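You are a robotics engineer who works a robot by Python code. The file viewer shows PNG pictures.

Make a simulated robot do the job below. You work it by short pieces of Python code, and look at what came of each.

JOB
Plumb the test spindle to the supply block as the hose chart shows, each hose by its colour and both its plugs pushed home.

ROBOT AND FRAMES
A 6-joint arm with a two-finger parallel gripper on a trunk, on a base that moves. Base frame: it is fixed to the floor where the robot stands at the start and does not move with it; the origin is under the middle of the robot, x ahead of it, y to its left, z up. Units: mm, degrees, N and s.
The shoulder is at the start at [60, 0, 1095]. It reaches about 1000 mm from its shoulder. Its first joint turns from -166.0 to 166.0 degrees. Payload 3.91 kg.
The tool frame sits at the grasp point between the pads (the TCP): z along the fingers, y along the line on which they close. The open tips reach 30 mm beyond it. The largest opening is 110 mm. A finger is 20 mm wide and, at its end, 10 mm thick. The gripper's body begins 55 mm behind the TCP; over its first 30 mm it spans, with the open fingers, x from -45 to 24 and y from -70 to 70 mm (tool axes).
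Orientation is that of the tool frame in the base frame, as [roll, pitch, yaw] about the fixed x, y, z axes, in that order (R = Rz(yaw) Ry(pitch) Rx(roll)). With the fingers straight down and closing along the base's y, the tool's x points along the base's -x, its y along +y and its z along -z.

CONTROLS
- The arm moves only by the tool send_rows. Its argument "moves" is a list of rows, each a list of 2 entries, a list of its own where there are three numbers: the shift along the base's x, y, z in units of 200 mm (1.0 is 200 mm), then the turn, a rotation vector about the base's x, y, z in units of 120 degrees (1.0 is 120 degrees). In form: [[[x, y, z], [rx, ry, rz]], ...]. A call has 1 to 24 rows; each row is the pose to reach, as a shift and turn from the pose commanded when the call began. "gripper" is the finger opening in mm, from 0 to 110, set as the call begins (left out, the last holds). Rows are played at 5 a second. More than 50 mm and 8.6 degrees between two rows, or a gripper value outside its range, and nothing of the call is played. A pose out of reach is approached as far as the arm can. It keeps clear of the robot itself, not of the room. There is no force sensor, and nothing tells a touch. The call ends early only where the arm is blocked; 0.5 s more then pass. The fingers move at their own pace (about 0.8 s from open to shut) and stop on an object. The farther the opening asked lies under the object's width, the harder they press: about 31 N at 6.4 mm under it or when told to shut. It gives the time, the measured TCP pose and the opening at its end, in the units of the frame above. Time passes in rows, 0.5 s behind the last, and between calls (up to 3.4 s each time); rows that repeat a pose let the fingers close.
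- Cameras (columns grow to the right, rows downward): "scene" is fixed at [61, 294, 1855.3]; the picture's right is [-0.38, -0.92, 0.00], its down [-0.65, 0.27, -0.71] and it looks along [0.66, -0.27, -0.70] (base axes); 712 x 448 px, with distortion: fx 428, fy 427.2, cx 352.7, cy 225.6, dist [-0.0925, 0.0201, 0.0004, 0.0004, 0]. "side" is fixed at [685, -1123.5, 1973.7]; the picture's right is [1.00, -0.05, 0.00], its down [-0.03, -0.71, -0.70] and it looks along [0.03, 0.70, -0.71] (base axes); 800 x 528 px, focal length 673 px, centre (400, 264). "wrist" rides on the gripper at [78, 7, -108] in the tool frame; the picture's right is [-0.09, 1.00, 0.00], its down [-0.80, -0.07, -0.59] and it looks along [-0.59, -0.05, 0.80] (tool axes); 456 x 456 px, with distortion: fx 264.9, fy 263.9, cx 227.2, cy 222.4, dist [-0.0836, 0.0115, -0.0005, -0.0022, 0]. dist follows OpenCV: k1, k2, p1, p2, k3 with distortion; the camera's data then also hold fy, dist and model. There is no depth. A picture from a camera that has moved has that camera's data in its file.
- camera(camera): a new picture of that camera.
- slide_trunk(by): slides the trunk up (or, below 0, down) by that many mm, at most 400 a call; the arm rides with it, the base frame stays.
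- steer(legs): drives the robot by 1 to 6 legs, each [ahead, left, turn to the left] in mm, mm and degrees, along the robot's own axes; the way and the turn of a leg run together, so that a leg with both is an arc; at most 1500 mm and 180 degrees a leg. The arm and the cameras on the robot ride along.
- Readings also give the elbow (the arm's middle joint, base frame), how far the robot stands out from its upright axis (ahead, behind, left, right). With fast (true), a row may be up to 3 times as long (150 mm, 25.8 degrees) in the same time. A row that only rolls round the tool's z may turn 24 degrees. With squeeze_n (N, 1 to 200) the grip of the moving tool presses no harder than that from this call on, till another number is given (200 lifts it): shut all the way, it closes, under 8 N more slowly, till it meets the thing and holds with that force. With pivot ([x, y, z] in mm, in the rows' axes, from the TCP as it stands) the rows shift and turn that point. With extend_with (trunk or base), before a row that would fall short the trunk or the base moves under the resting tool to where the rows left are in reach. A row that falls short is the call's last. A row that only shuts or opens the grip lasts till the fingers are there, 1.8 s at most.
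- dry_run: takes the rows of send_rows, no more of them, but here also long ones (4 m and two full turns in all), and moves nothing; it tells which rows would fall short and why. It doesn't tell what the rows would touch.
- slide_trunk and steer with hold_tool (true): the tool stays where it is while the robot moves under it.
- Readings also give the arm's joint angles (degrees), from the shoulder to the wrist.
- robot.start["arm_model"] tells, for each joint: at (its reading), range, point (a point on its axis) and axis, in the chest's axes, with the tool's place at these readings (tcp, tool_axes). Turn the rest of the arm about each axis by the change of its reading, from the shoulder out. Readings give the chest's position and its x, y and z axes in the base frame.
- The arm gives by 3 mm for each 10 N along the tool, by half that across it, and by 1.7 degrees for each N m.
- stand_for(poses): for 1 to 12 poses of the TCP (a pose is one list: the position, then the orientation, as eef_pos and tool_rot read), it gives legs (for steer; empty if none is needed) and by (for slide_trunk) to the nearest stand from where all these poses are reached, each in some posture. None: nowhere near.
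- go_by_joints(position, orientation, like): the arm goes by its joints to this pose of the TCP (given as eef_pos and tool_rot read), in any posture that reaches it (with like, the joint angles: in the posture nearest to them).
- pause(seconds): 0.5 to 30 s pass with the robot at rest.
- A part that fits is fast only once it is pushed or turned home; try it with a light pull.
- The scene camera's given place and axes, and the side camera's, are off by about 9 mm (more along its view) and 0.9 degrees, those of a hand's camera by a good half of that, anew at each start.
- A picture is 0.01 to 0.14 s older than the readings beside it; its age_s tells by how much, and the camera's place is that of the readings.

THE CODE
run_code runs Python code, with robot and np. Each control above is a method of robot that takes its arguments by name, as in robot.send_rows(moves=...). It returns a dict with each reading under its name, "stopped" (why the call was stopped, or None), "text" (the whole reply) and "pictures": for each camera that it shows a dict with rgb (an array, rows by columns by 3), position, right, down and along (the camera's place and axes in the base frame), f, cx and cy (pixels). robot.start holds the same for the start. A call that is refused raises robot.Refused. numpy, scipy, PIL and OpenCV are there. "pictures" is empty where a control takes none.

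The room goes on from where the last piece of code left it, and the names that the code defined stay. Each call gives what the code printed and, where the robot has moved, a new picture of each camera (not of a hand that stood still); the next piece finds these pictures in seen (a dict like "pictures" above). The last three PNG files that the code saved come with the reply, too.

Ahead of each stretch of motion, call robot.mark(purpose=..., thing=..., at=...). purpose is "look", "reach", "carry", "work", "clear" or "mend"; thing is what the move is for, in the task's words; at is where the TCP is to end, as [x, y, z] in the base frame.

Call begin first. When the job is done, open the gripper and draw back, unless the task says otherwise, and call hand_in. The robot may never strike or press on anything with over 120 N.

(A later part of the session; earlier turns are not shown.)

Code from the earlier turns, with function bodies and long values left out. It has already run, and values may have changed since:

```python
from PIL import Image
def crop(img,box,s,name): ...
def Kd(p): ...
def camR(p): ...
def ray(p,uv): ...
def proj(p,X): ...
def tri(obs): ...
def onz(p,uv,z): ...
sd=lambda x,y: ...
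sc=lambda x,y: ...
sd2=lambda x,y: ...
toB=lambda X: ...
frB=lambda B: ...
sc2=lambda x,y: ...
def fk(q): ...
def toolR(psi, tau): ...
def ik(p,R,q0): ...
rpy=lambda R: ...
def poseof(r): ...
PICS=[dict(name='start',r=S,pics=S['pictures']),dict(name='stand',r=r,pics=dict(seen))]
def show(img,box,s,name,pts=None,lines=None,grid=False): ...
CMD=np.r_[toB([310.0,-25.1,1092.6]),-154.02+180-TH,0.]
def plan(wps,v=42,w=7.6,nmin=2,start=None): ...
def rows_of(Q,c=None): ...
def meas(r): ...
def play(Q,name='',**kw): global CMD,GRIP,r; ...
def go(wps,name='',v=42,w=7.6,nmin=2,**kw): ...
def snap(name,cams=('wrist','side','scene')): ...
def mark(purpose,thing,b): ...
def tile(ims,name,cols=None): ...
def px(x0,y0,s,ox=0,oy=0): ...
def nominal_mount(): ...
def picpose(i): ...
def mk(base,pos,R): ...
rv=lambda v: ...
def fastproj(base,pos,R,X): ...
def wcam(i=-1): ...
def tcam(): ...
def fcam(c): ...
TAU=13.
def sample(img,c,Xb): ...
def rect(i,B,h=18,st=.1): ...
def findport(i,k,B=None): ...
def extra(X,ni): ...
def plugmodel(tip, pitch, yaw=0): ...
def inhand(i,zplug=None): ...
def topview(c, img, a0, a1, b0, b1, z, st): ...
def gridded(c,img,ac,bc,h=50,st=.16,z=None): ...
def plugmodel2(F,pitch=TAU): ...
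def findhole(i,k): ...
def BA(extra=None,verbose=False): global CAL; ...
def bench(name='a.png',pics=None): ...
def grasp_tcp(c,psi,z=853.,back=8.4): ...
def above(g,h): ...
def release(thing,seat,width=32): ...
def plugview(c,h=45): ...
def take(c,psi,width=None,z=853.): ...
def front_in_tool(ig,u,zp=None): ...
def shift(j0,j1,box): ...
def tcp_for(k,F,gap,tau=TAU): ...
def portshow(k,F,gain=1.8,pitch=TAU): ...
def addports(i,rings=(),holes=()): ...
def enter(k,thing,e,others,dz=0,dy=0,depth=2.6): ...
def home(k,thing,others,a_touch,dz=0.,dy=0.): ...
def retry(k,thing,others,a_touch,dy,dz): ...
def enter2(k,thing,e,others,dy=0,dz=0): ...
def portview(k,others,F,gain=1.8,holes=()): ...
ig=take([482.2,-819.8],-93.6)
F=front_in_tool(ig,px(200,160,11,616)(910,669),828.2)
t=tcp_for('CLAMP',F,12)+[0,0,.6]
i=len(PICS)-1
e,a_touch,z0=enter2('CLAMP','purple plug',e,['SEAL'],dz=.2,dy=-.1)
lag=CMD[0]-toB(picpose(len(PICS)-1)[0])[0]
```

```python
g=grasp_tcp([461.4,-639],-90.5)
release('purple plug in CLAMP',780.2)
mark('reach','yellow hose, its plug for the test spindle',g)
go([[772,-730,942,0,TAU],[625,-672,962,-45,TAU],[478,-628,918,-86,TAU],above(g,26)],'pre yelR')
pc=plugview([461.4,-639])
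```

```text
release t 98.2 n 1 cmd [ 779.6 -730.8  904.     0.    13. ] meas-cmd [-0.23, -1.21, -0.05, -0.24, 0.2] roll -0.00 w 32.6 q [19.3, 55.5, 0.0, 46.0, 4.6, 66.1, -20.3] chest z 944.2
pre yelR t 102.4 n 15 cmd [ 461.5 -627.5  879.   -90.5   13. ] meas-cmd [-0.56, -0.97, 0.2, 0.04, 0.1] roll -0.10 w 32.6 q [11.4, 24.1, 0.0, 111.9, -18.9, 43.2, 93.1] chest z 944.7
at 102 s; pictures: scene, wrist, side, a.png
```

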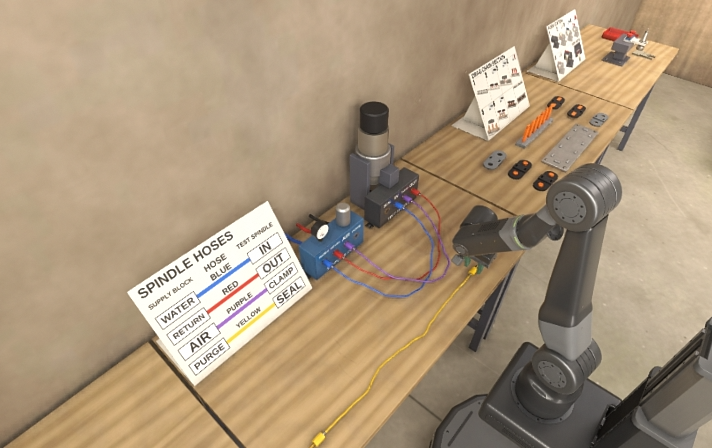

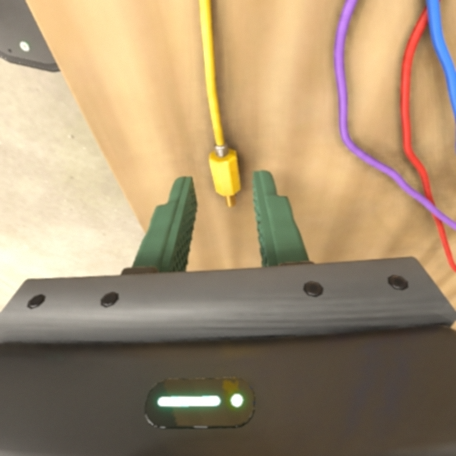

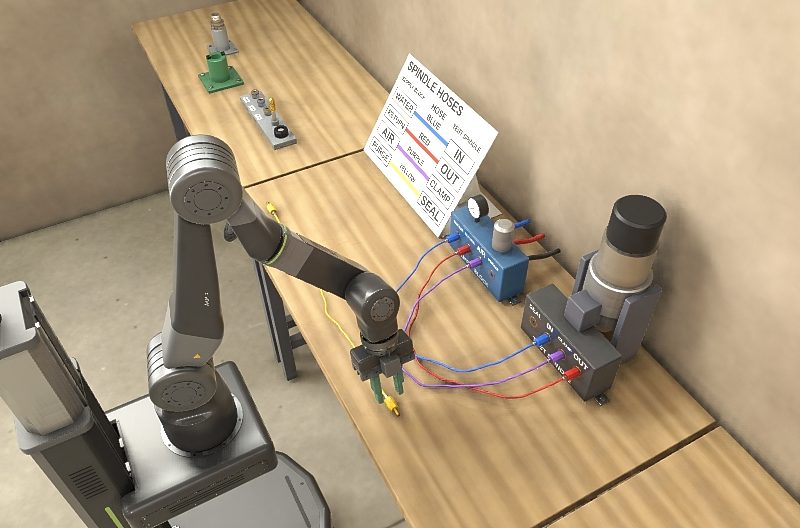

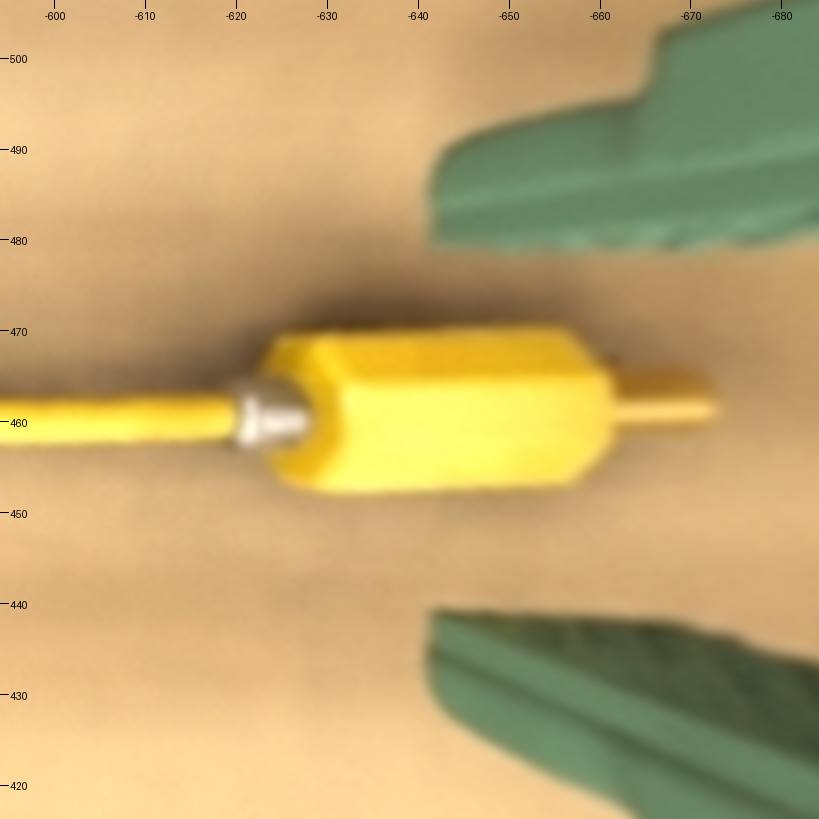

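```python
ig=take([461.5,-640.6],-88.3)
```

```text
bias [-0.3 -0.6  0.7]
down t 103.2 n 3 cmd [ 461.4 -631.8  853.   -88.3   13. ] meas-cmd [0.68, -0.22, 0.3, -0.43, 0.0] roll -0.39 w 32.6 q [12.4, 27.6, 0.0, 113.3, -20.8, 38.2, 92.9] chest z 944.8
shut t 104.0 n 1 cmd [ 461.4 -631.8  853.   -88.3   13. ] meas-cmd [0.49, 0.31, 0.0, 0.19, -0.1] roll -0.29 w 15.4 q [12.3, 27.6, 0.0, 113.4, -20.9, 38.0, 92.5] chest z 944.7
[ 1.1 -0.3  0.3]
[0.1 0.2 0. ]
at 104 s; pictures: scene, wrist, side, a.png
```

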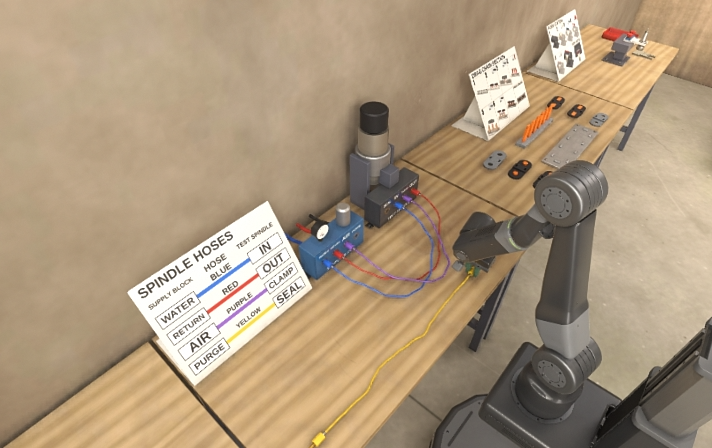

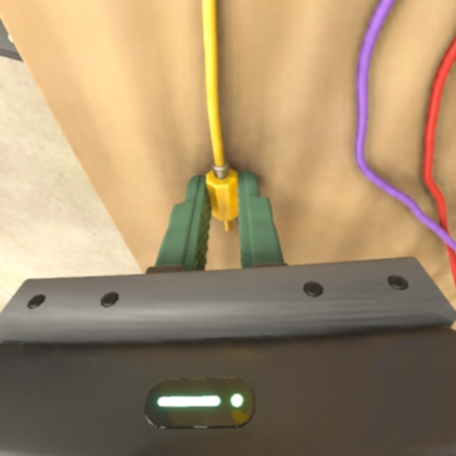

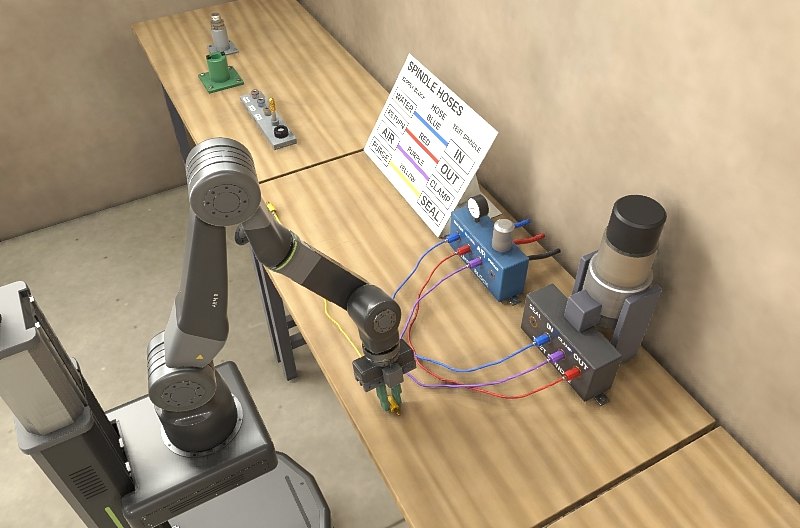

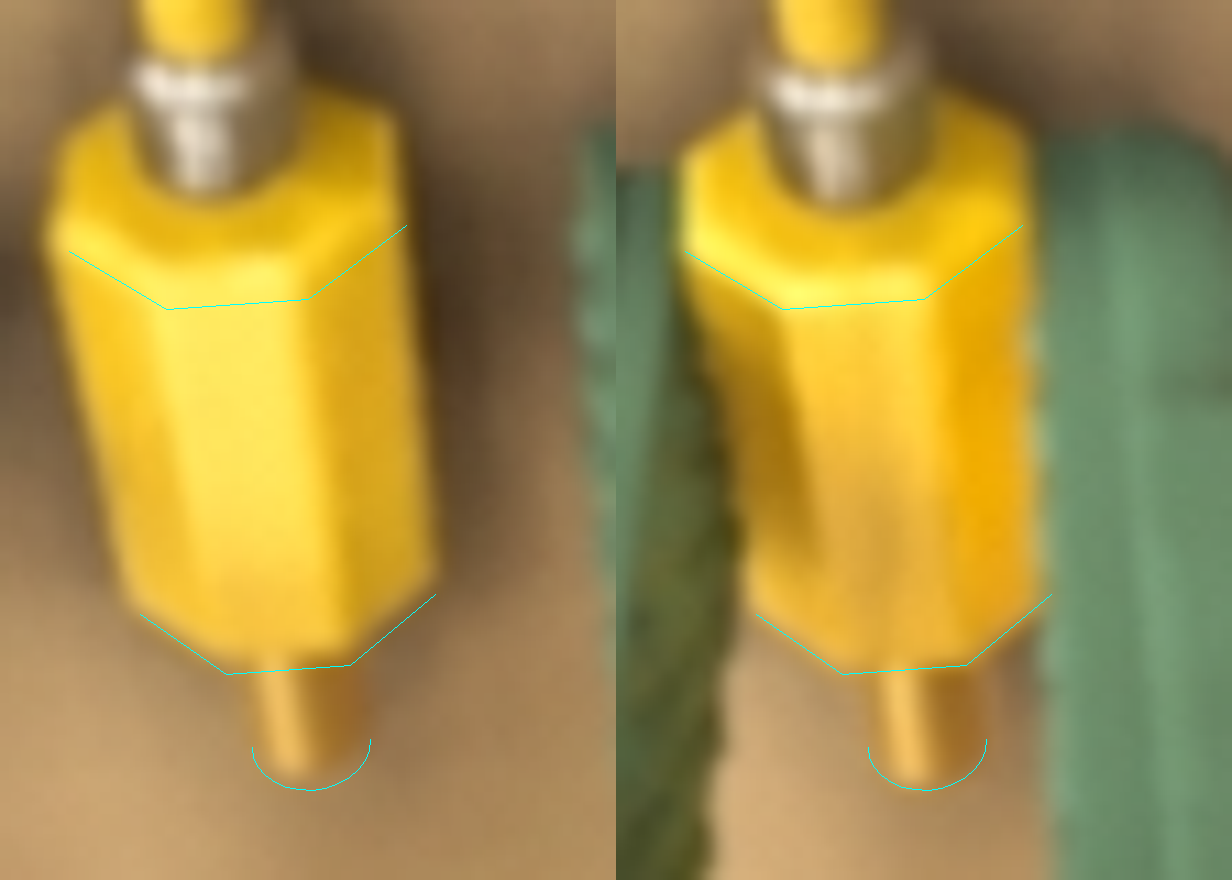

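```python
F=front_in_tool(ig,px(200,160,11,616)(908,664),827.8)
t=tcp_for('SEAL',F,12)+[0,0,.6];print(t)
mark('carry','yellow hose plug to SEAL on the test spindle',t)
go([[465,-628,900,-87,TAU],[550,-620,1020,-55,TAU],[665,-630,995,-14,TAU],[716,t[1]-.3,t[2]+10,0,TAU],[736,t[1]+.6,t[2],0,TAU],[t[0],t[1]+.6,t[2],0,TAU]],'pre SEAL',v=38)
pc=snap('pre SEAL',('wrist',));i=len(PICS)-1
addports(i,[],['SEAL'])
e=portshow('SEAL',F)
```

```text
raw F [-14.3   0.1  29.3]
[ 753.3 -635.5  905. ]
pre SEAL t 108.0 n 17 cmd [ 753.3 -634.9  905.     0.    13. ] meas-cmd [-1.68, -0.78, -0.47, -0.14, -0.2] roll -0.00 w 15.4 q [11.6, 47.7, 0.0, 60.9, 2.9, 58.7, -12.5] chest z 946.5
SEAL hole [0.49, -0.15]
rms 0.53 wrist [2.43, -0.08, 5.05, -0.1, -0.2, -0.17] plug z 828.3
pose-cmd [-1.38, -0.72, -0.18] port [ 801.  -635.7  879.1]
port in tool [-42.2   0.   36. ] gap 13.4  port left of pin 0.12  port above pin -0.30
at 108 s; pictures: scene, wrist, side, a.png
```

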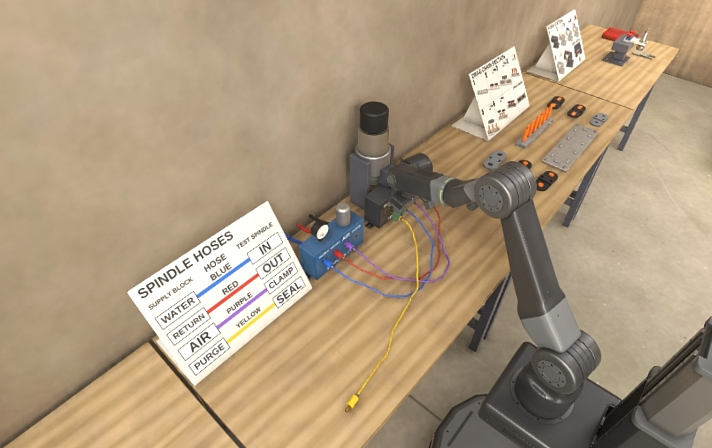

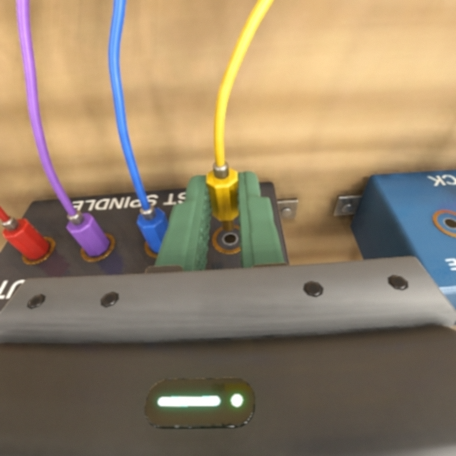

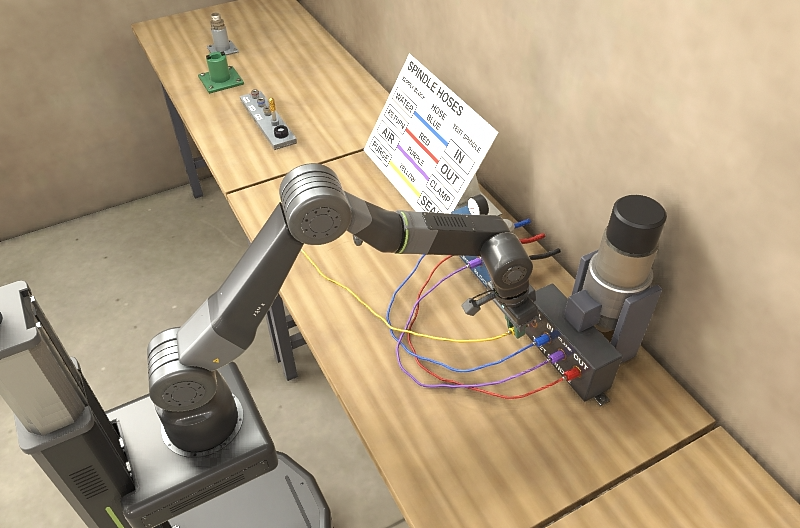

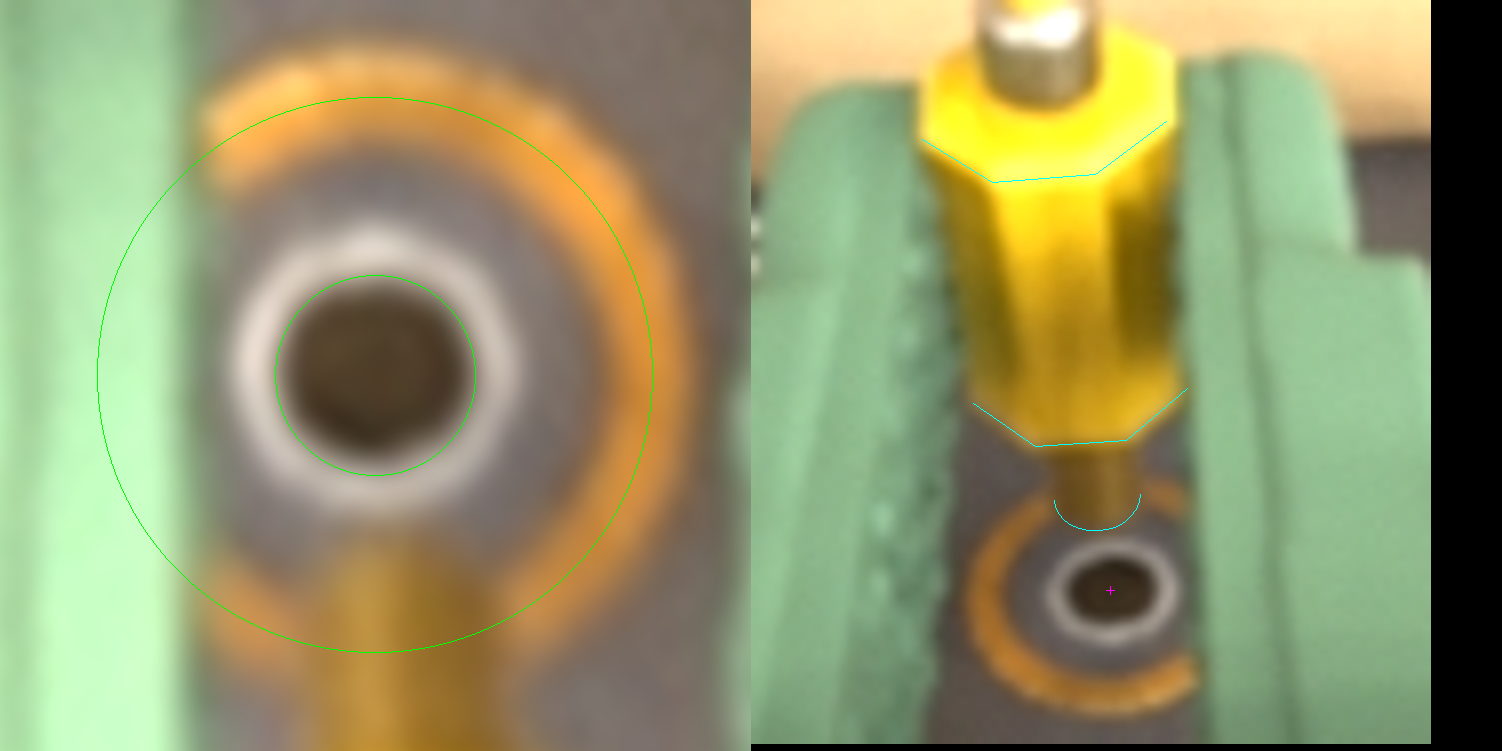

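```python
e,a_touch,z0=enter2('SEAL','yellow plug',e,[],dz=-.4,dy=-.3);Image.open('a.png').save('c.png')
lag=CMD[0]-toB(picpose(len(PICS)-1)[0])[0];print('lag',lag)
if e[0]<-1.5 and lag<2.0:
    seat=home('SEAL','yellow plug',[],a_touch-.8,dz=.6);print(seat)
```

```text
enter SEAL t 109.5 n 6 cmd [ 770.  -635.1  903.7    0.    13. ] meas-cmd [-0.29, 0.81, 1.52, 0.08, -0.3] roll 0.10 w 15.4 q [11.3, 50.0, 0.0, 56.7, 2.8, 60.7, -12.2] chest z 946.6
rms 0.52 wrist [2.46, -0.07, 5.03, -0.1, -0.2, -0.17] plug z 828.3
pose-cmd [-0.34, -0.34, 0.81] port [ 801.  -635.7  879.1]
port in tool [-25.   -0.4  31.7] gap -4.3  port left of pin -0.20  port above pin 0.09
lag 0.33686460307183097
home t 110.8 n 5 cmd [ 787.4 -635.1  904.3    0.    13.2] meas-cmd [-7.02, -0.77, -0.38, 0.1, -0.7] roll 0.20 w 15.4 q [11.2, 51.8, 0.0, 53.4, 2.9, 62.6, -12.0] chest z 945.9
rms 0.52 wrist [2.45, -0.07, 5.03, -0.1, -0.2, -0.17] plug z 828.3
pose-cmd [-7.15, -0.66, -0.3] port [ 801.  -635.7  879.1]
port in tool [-14.9  -0.1  28.8] gap -14.8  port left of pin 0.05  port above pin 0.72
pull t 111.4 n 2 cmd [ 777.3 -635.1  904.3    0.    13. ] meas-cmd [2.86, -0.64, -0.68, 0.16, 0.1] roll -0.00 w 15.4 q [11.2, 51.0, 0.0, 55.0, 2.8, 61.0, -12.1] chest z 945.6
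rms 0.52 wrist [2.45, -0.08, 5.03, -0.09, -0.2, -0.17] plug z 828.3
pose-cmd [3.37, -0.46, -0.48] port [ 801.  -635.7  879.1]
port in tool [-14.2  -0.2  28.7] gap -15.5  port left of pin -0.09  port above pin 0.49
780.2759068962202
at 111 s; pictures: scene, wrist, side, c.png, b.png, a.png
```

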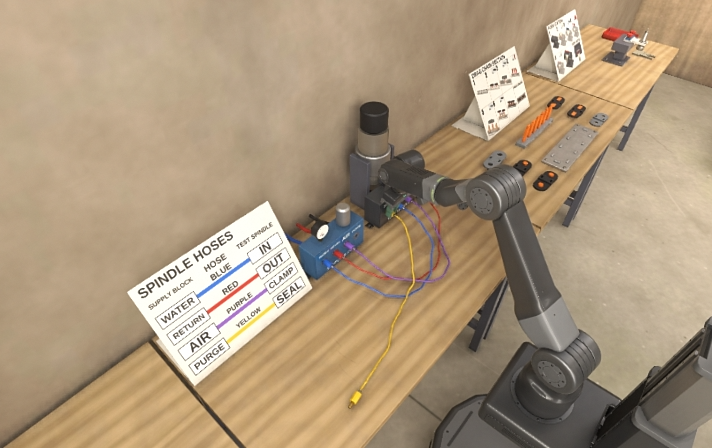

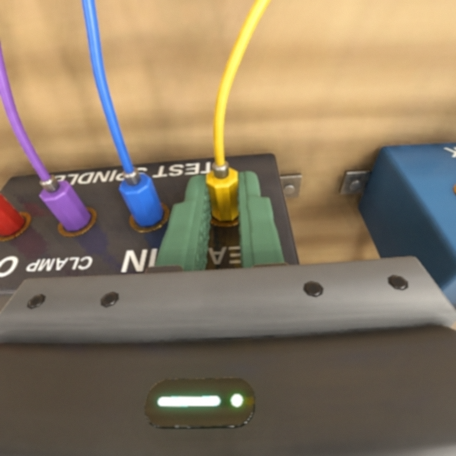

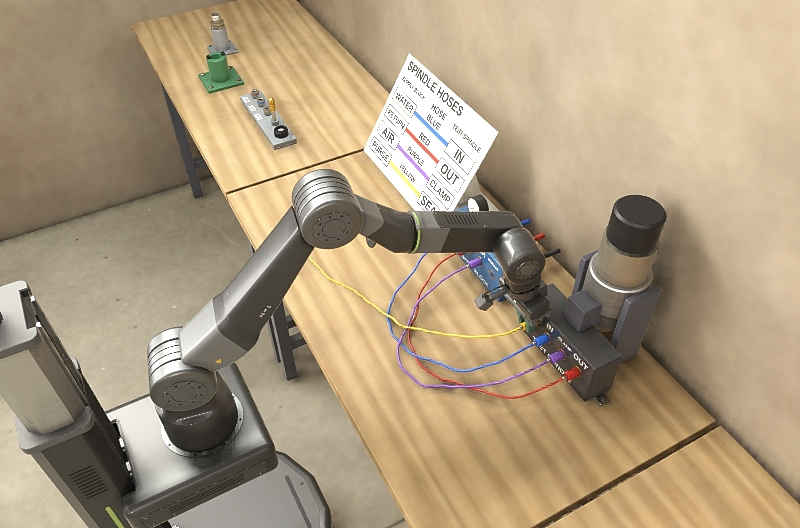

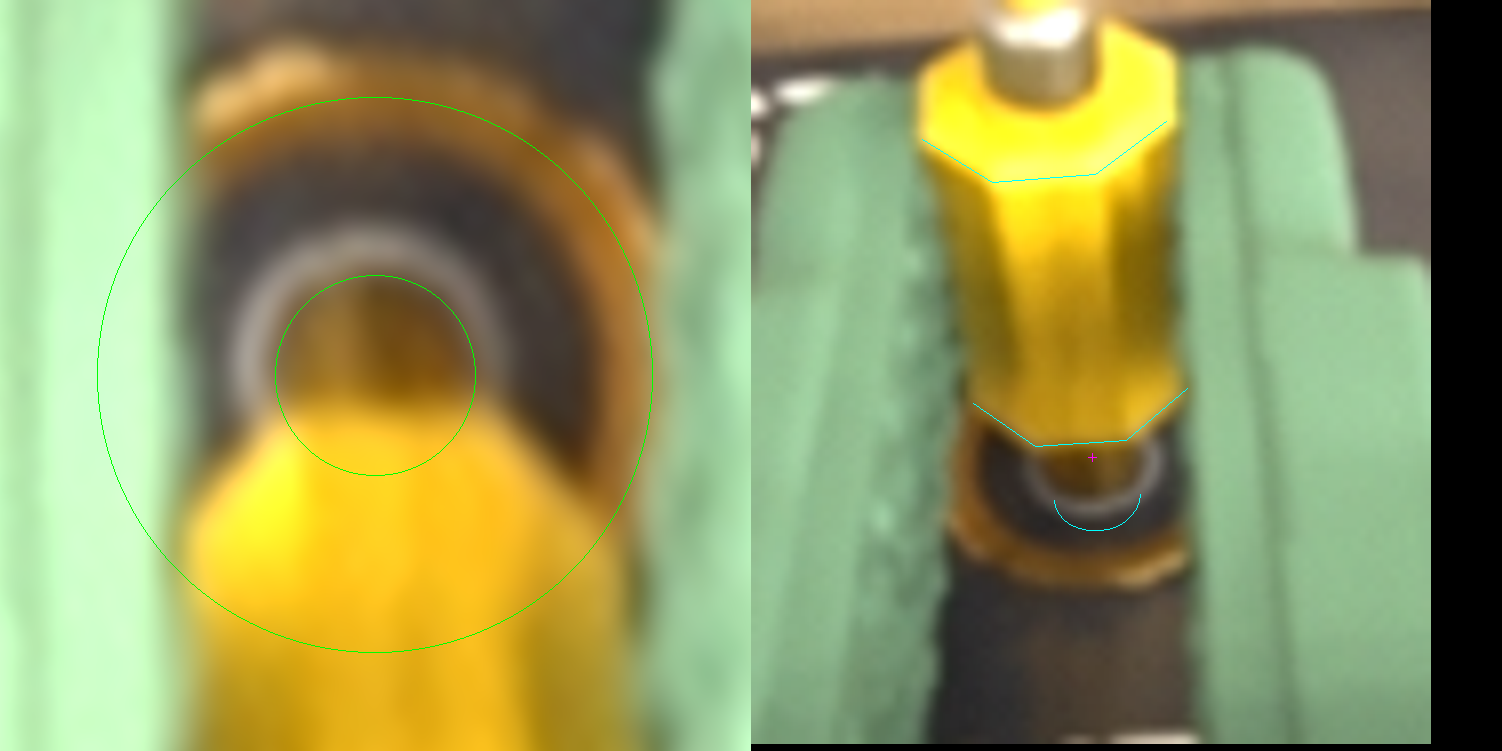

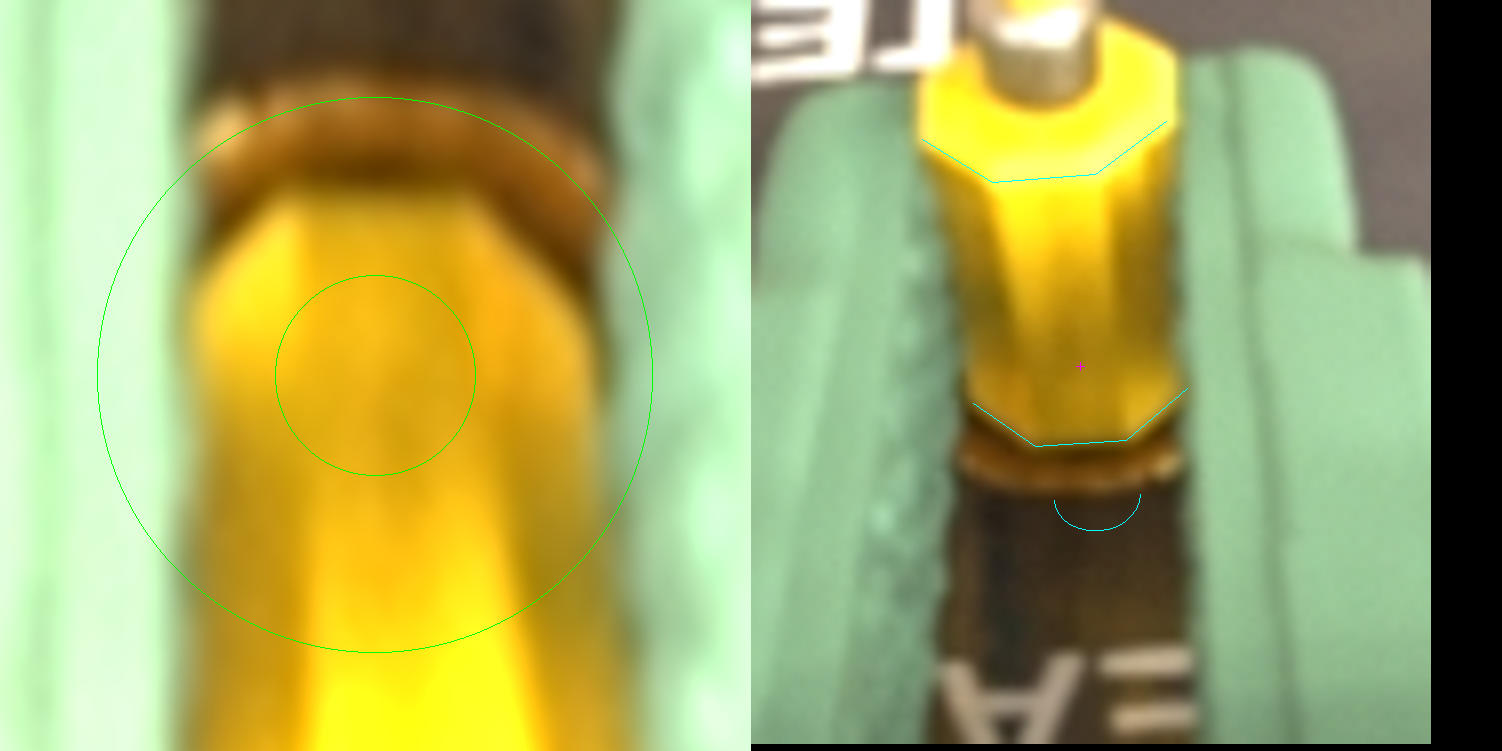

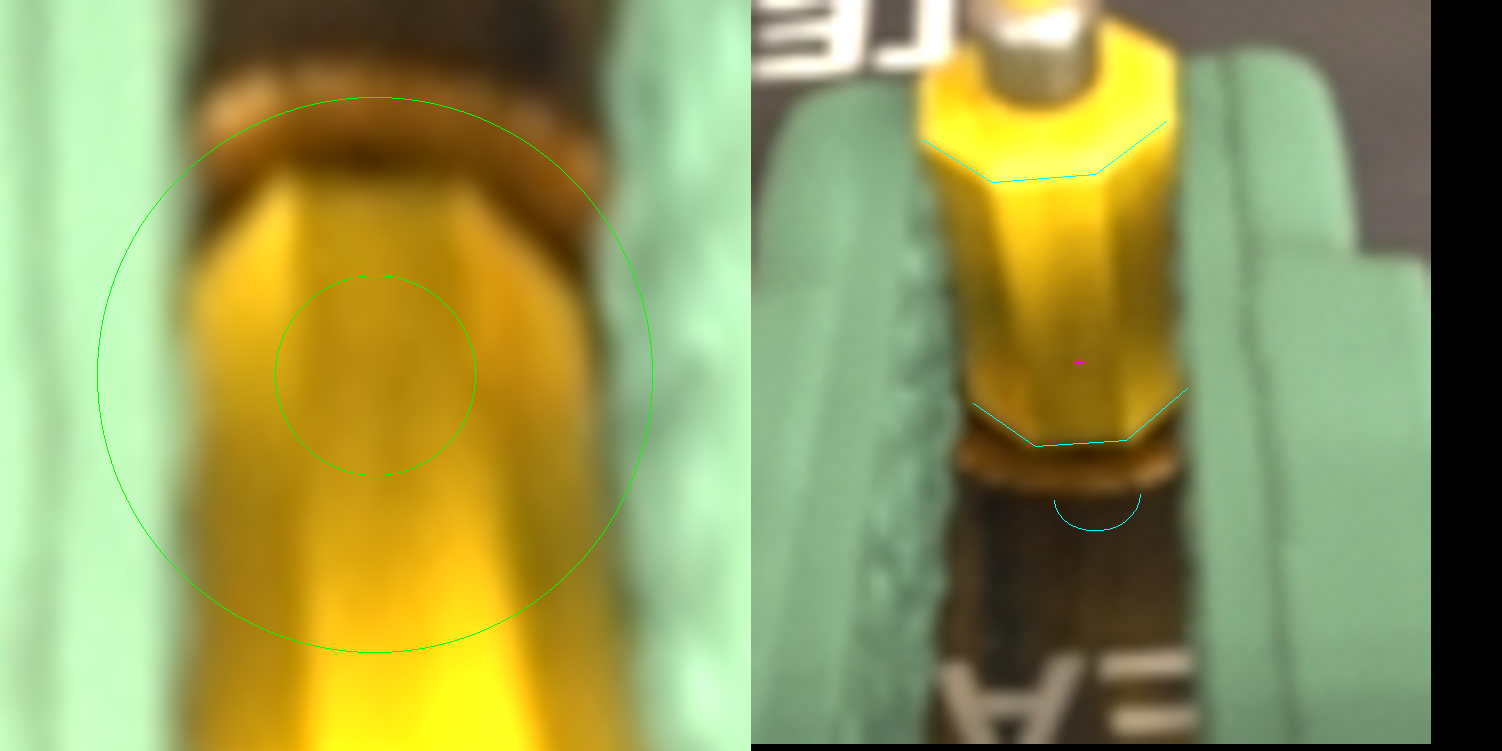

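```python
pc=bench('a.png')
gridded(fcam('scene'),pc['scene']['rgb'],470,-105,h=60,st=.2).save('b.png')
```

```text
at 111 s; pictures: a.png, b.png
```

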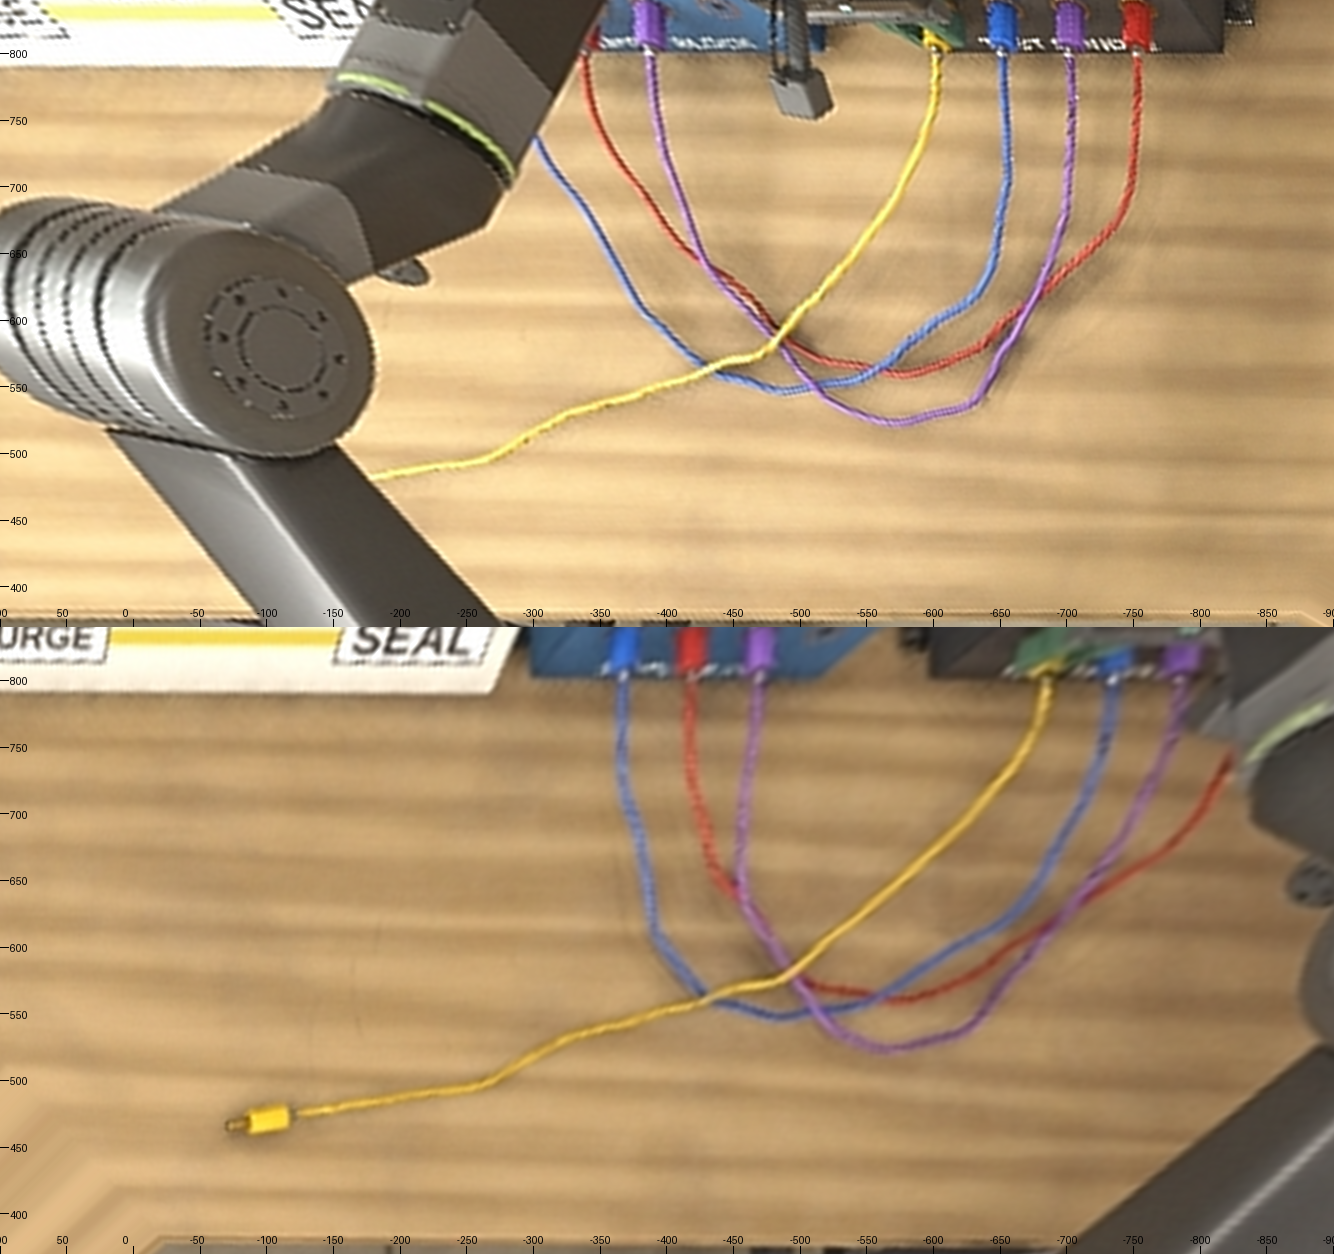

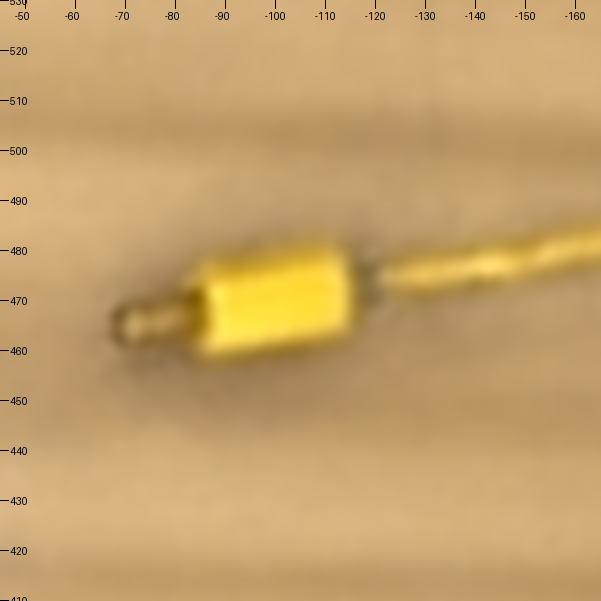

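```python
g=grasp_tcp([470.2,-99.5],100)
release('yellow plug in SEAL',780.3)
mark('reach','yellow hose, its plug for the supply block',g)
go([[772,-633,942,0,TAU],[650,-400,975,45,TAU],[492,-145,925,93,TAU],above(g,26)],'pre yelL')
pc=plugview([470.2,-99.5])
```

```text
release t 112.6 n 1 cmd [ 779.7 -635.1  904.5    0.    13. ] meas-cmd [-0.18, -0.78, 0.02, -0.07, -0.1] roll 0.29 w 32.2 q [11.3, 51.1, 0.0, 54.5, 3.1, 61.7, -12.3] chest z 945.5
pre yelL t 117.3 n 18 cmd [ 472.2 -110.8  879.   100.    13. ] meas-cmd [1.4, -2.01, 1.2, -0.2, -0.2] roll 0.20 w 32.2 q [-46.6, 33.2, 0.0, 89.8, 13.7, 50.0, -61.1] chest z 945.3
at 117 s; pictures: scene, wrist, side, a.png
```

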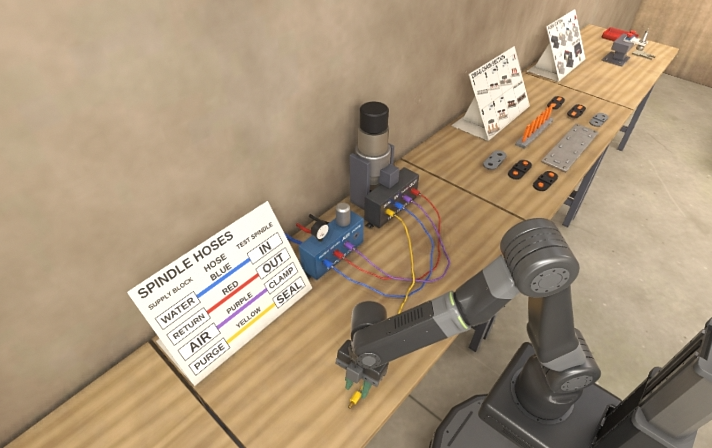

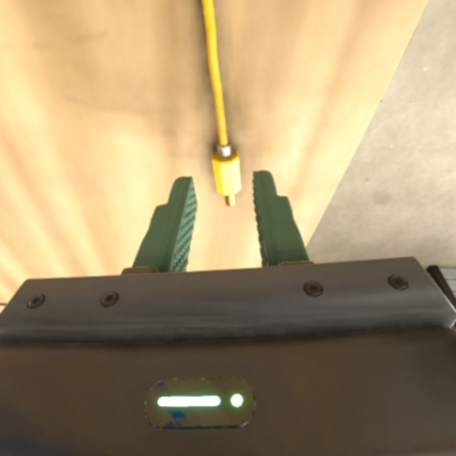

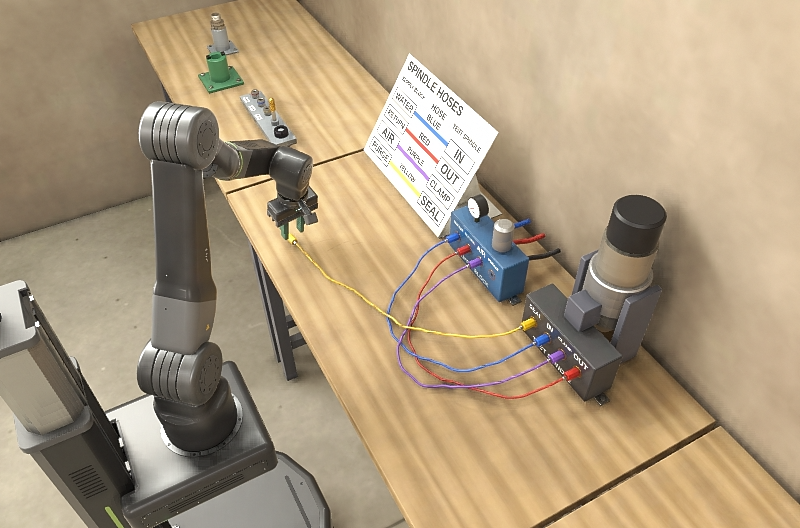

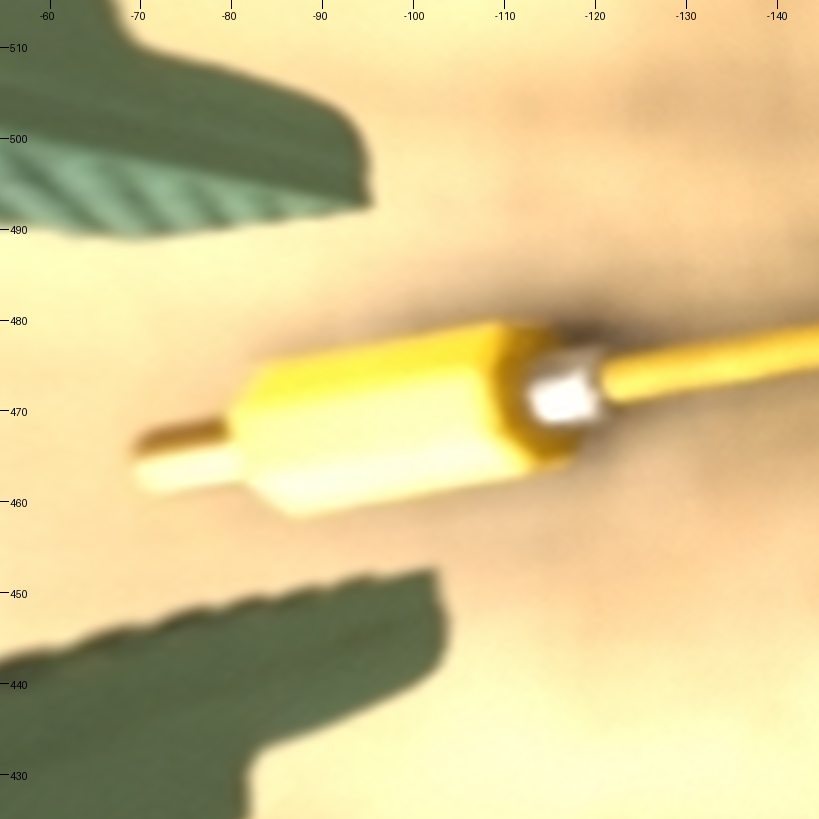

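```python
ig=take([469.6,-100.0],100.3,z=852.3)
```

```text
bias [ 1.1 -1.6  1. ]
down t 118.2 n 3 cmd [ 470.3 -107.1  852.3  100.3   13. ] meas-cmd [0.15, -1.2, -0.3, -0.48, -0.3] roll 0.29 w 32.2 q [-47.2, 36.1, 0.0, 90.9, 14.4, 46.2, -61.8] chest z 945.3
shut t 119.0 n 1 cmd [ 470.3 -107.1  852.3  100.3   13. ] meas-cmd [-0.21, -1.03, 0.2, -0.04, -0.1] roll -0.00 w 15.4 q [-47.2, 36.0, 0.0, 91.0, 14.4, 46.0, -62.2] chest z 945.3
[ 0.5 -1.  -0.3]
[ 0.9 -0.6  0.4]
at 119 s; pictures: scene, wrist, side, a.png
```

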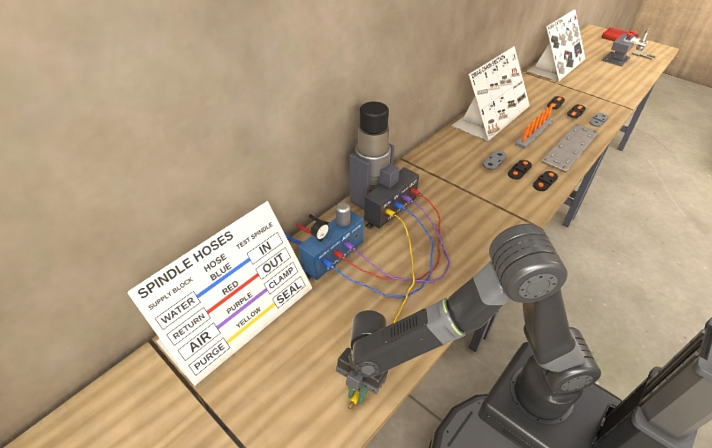

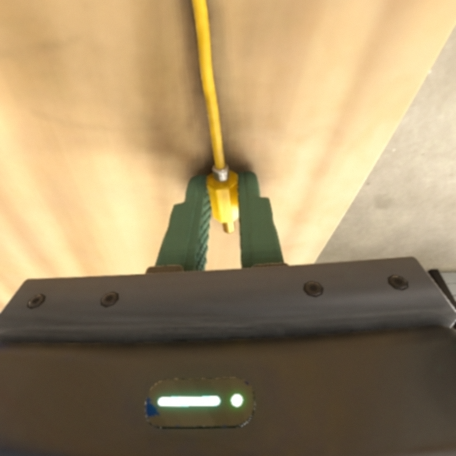

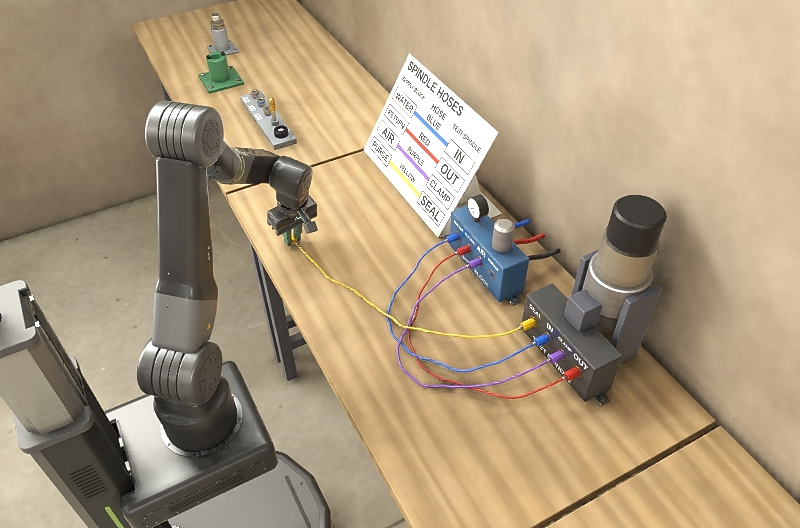

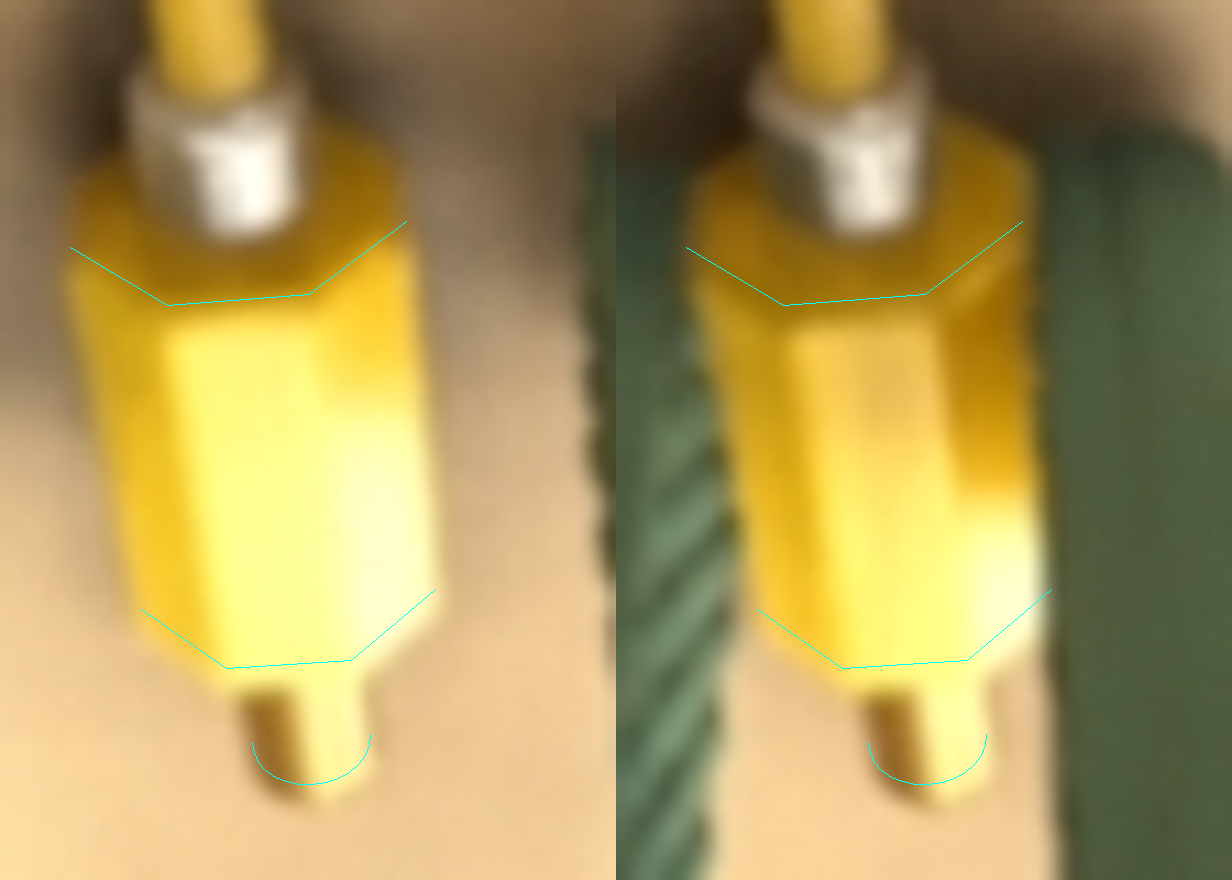

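```python
F=front_in_tool(ig,px(200,160,11,616)(910,687),826.9)
t=tcp_for('PURGE',F,12)+[0,0,.6];print(t)
mark('carry','yellow hose plug to PURGE on the supply block',t)
go([[480,-118,895,98,TAU],[605,-240,1010,58,TAU],[700,-425,1005,14,TAU],[720,t[1]+3,t[2]+12,0,TAU],[737,t[1]+.7,t[2],0,TAU],[t[0],t[1]+.7,t[2],0,TAU]],'pre PURGE',v=38)
pc=snap('pre PURGE',('wrist',));i=len(PICS)-1
addports(i,[],['PURGE'])
e=portshow('PURGE',F)
```

```text
raw F [-16.2  -0.1  29.8]
[ 752.9 -479.4  904.5]
pre PURGE t 124.0 n 19 cmd [ 752.9 -478.7  904.5    0.    13. ] meas-cmd [1.98, 0.73, 0.58, -0.04, 0.1] roll 0.00 w 15.4 q [-3.4, 44.7, 0.0, 67.1, -0.9, 55.0, 4.2] chest z 945.3
PURGE hole [-0.6, 1.06]
rms 0.52 wrist [2.46, -0.12, 5.06, -0.1, -0.2, -0.15] plug z 828.3
pose-cmd [1.98, 0.1, 1.52] port [ 802.6 -479.4  878.4]
port in tool [-40.2  -0.9  37.7] gap 9.9  port left of pin -0.71  port above pin -2.21
at 124 s; pictures: scene, wrist, side, a.png
```

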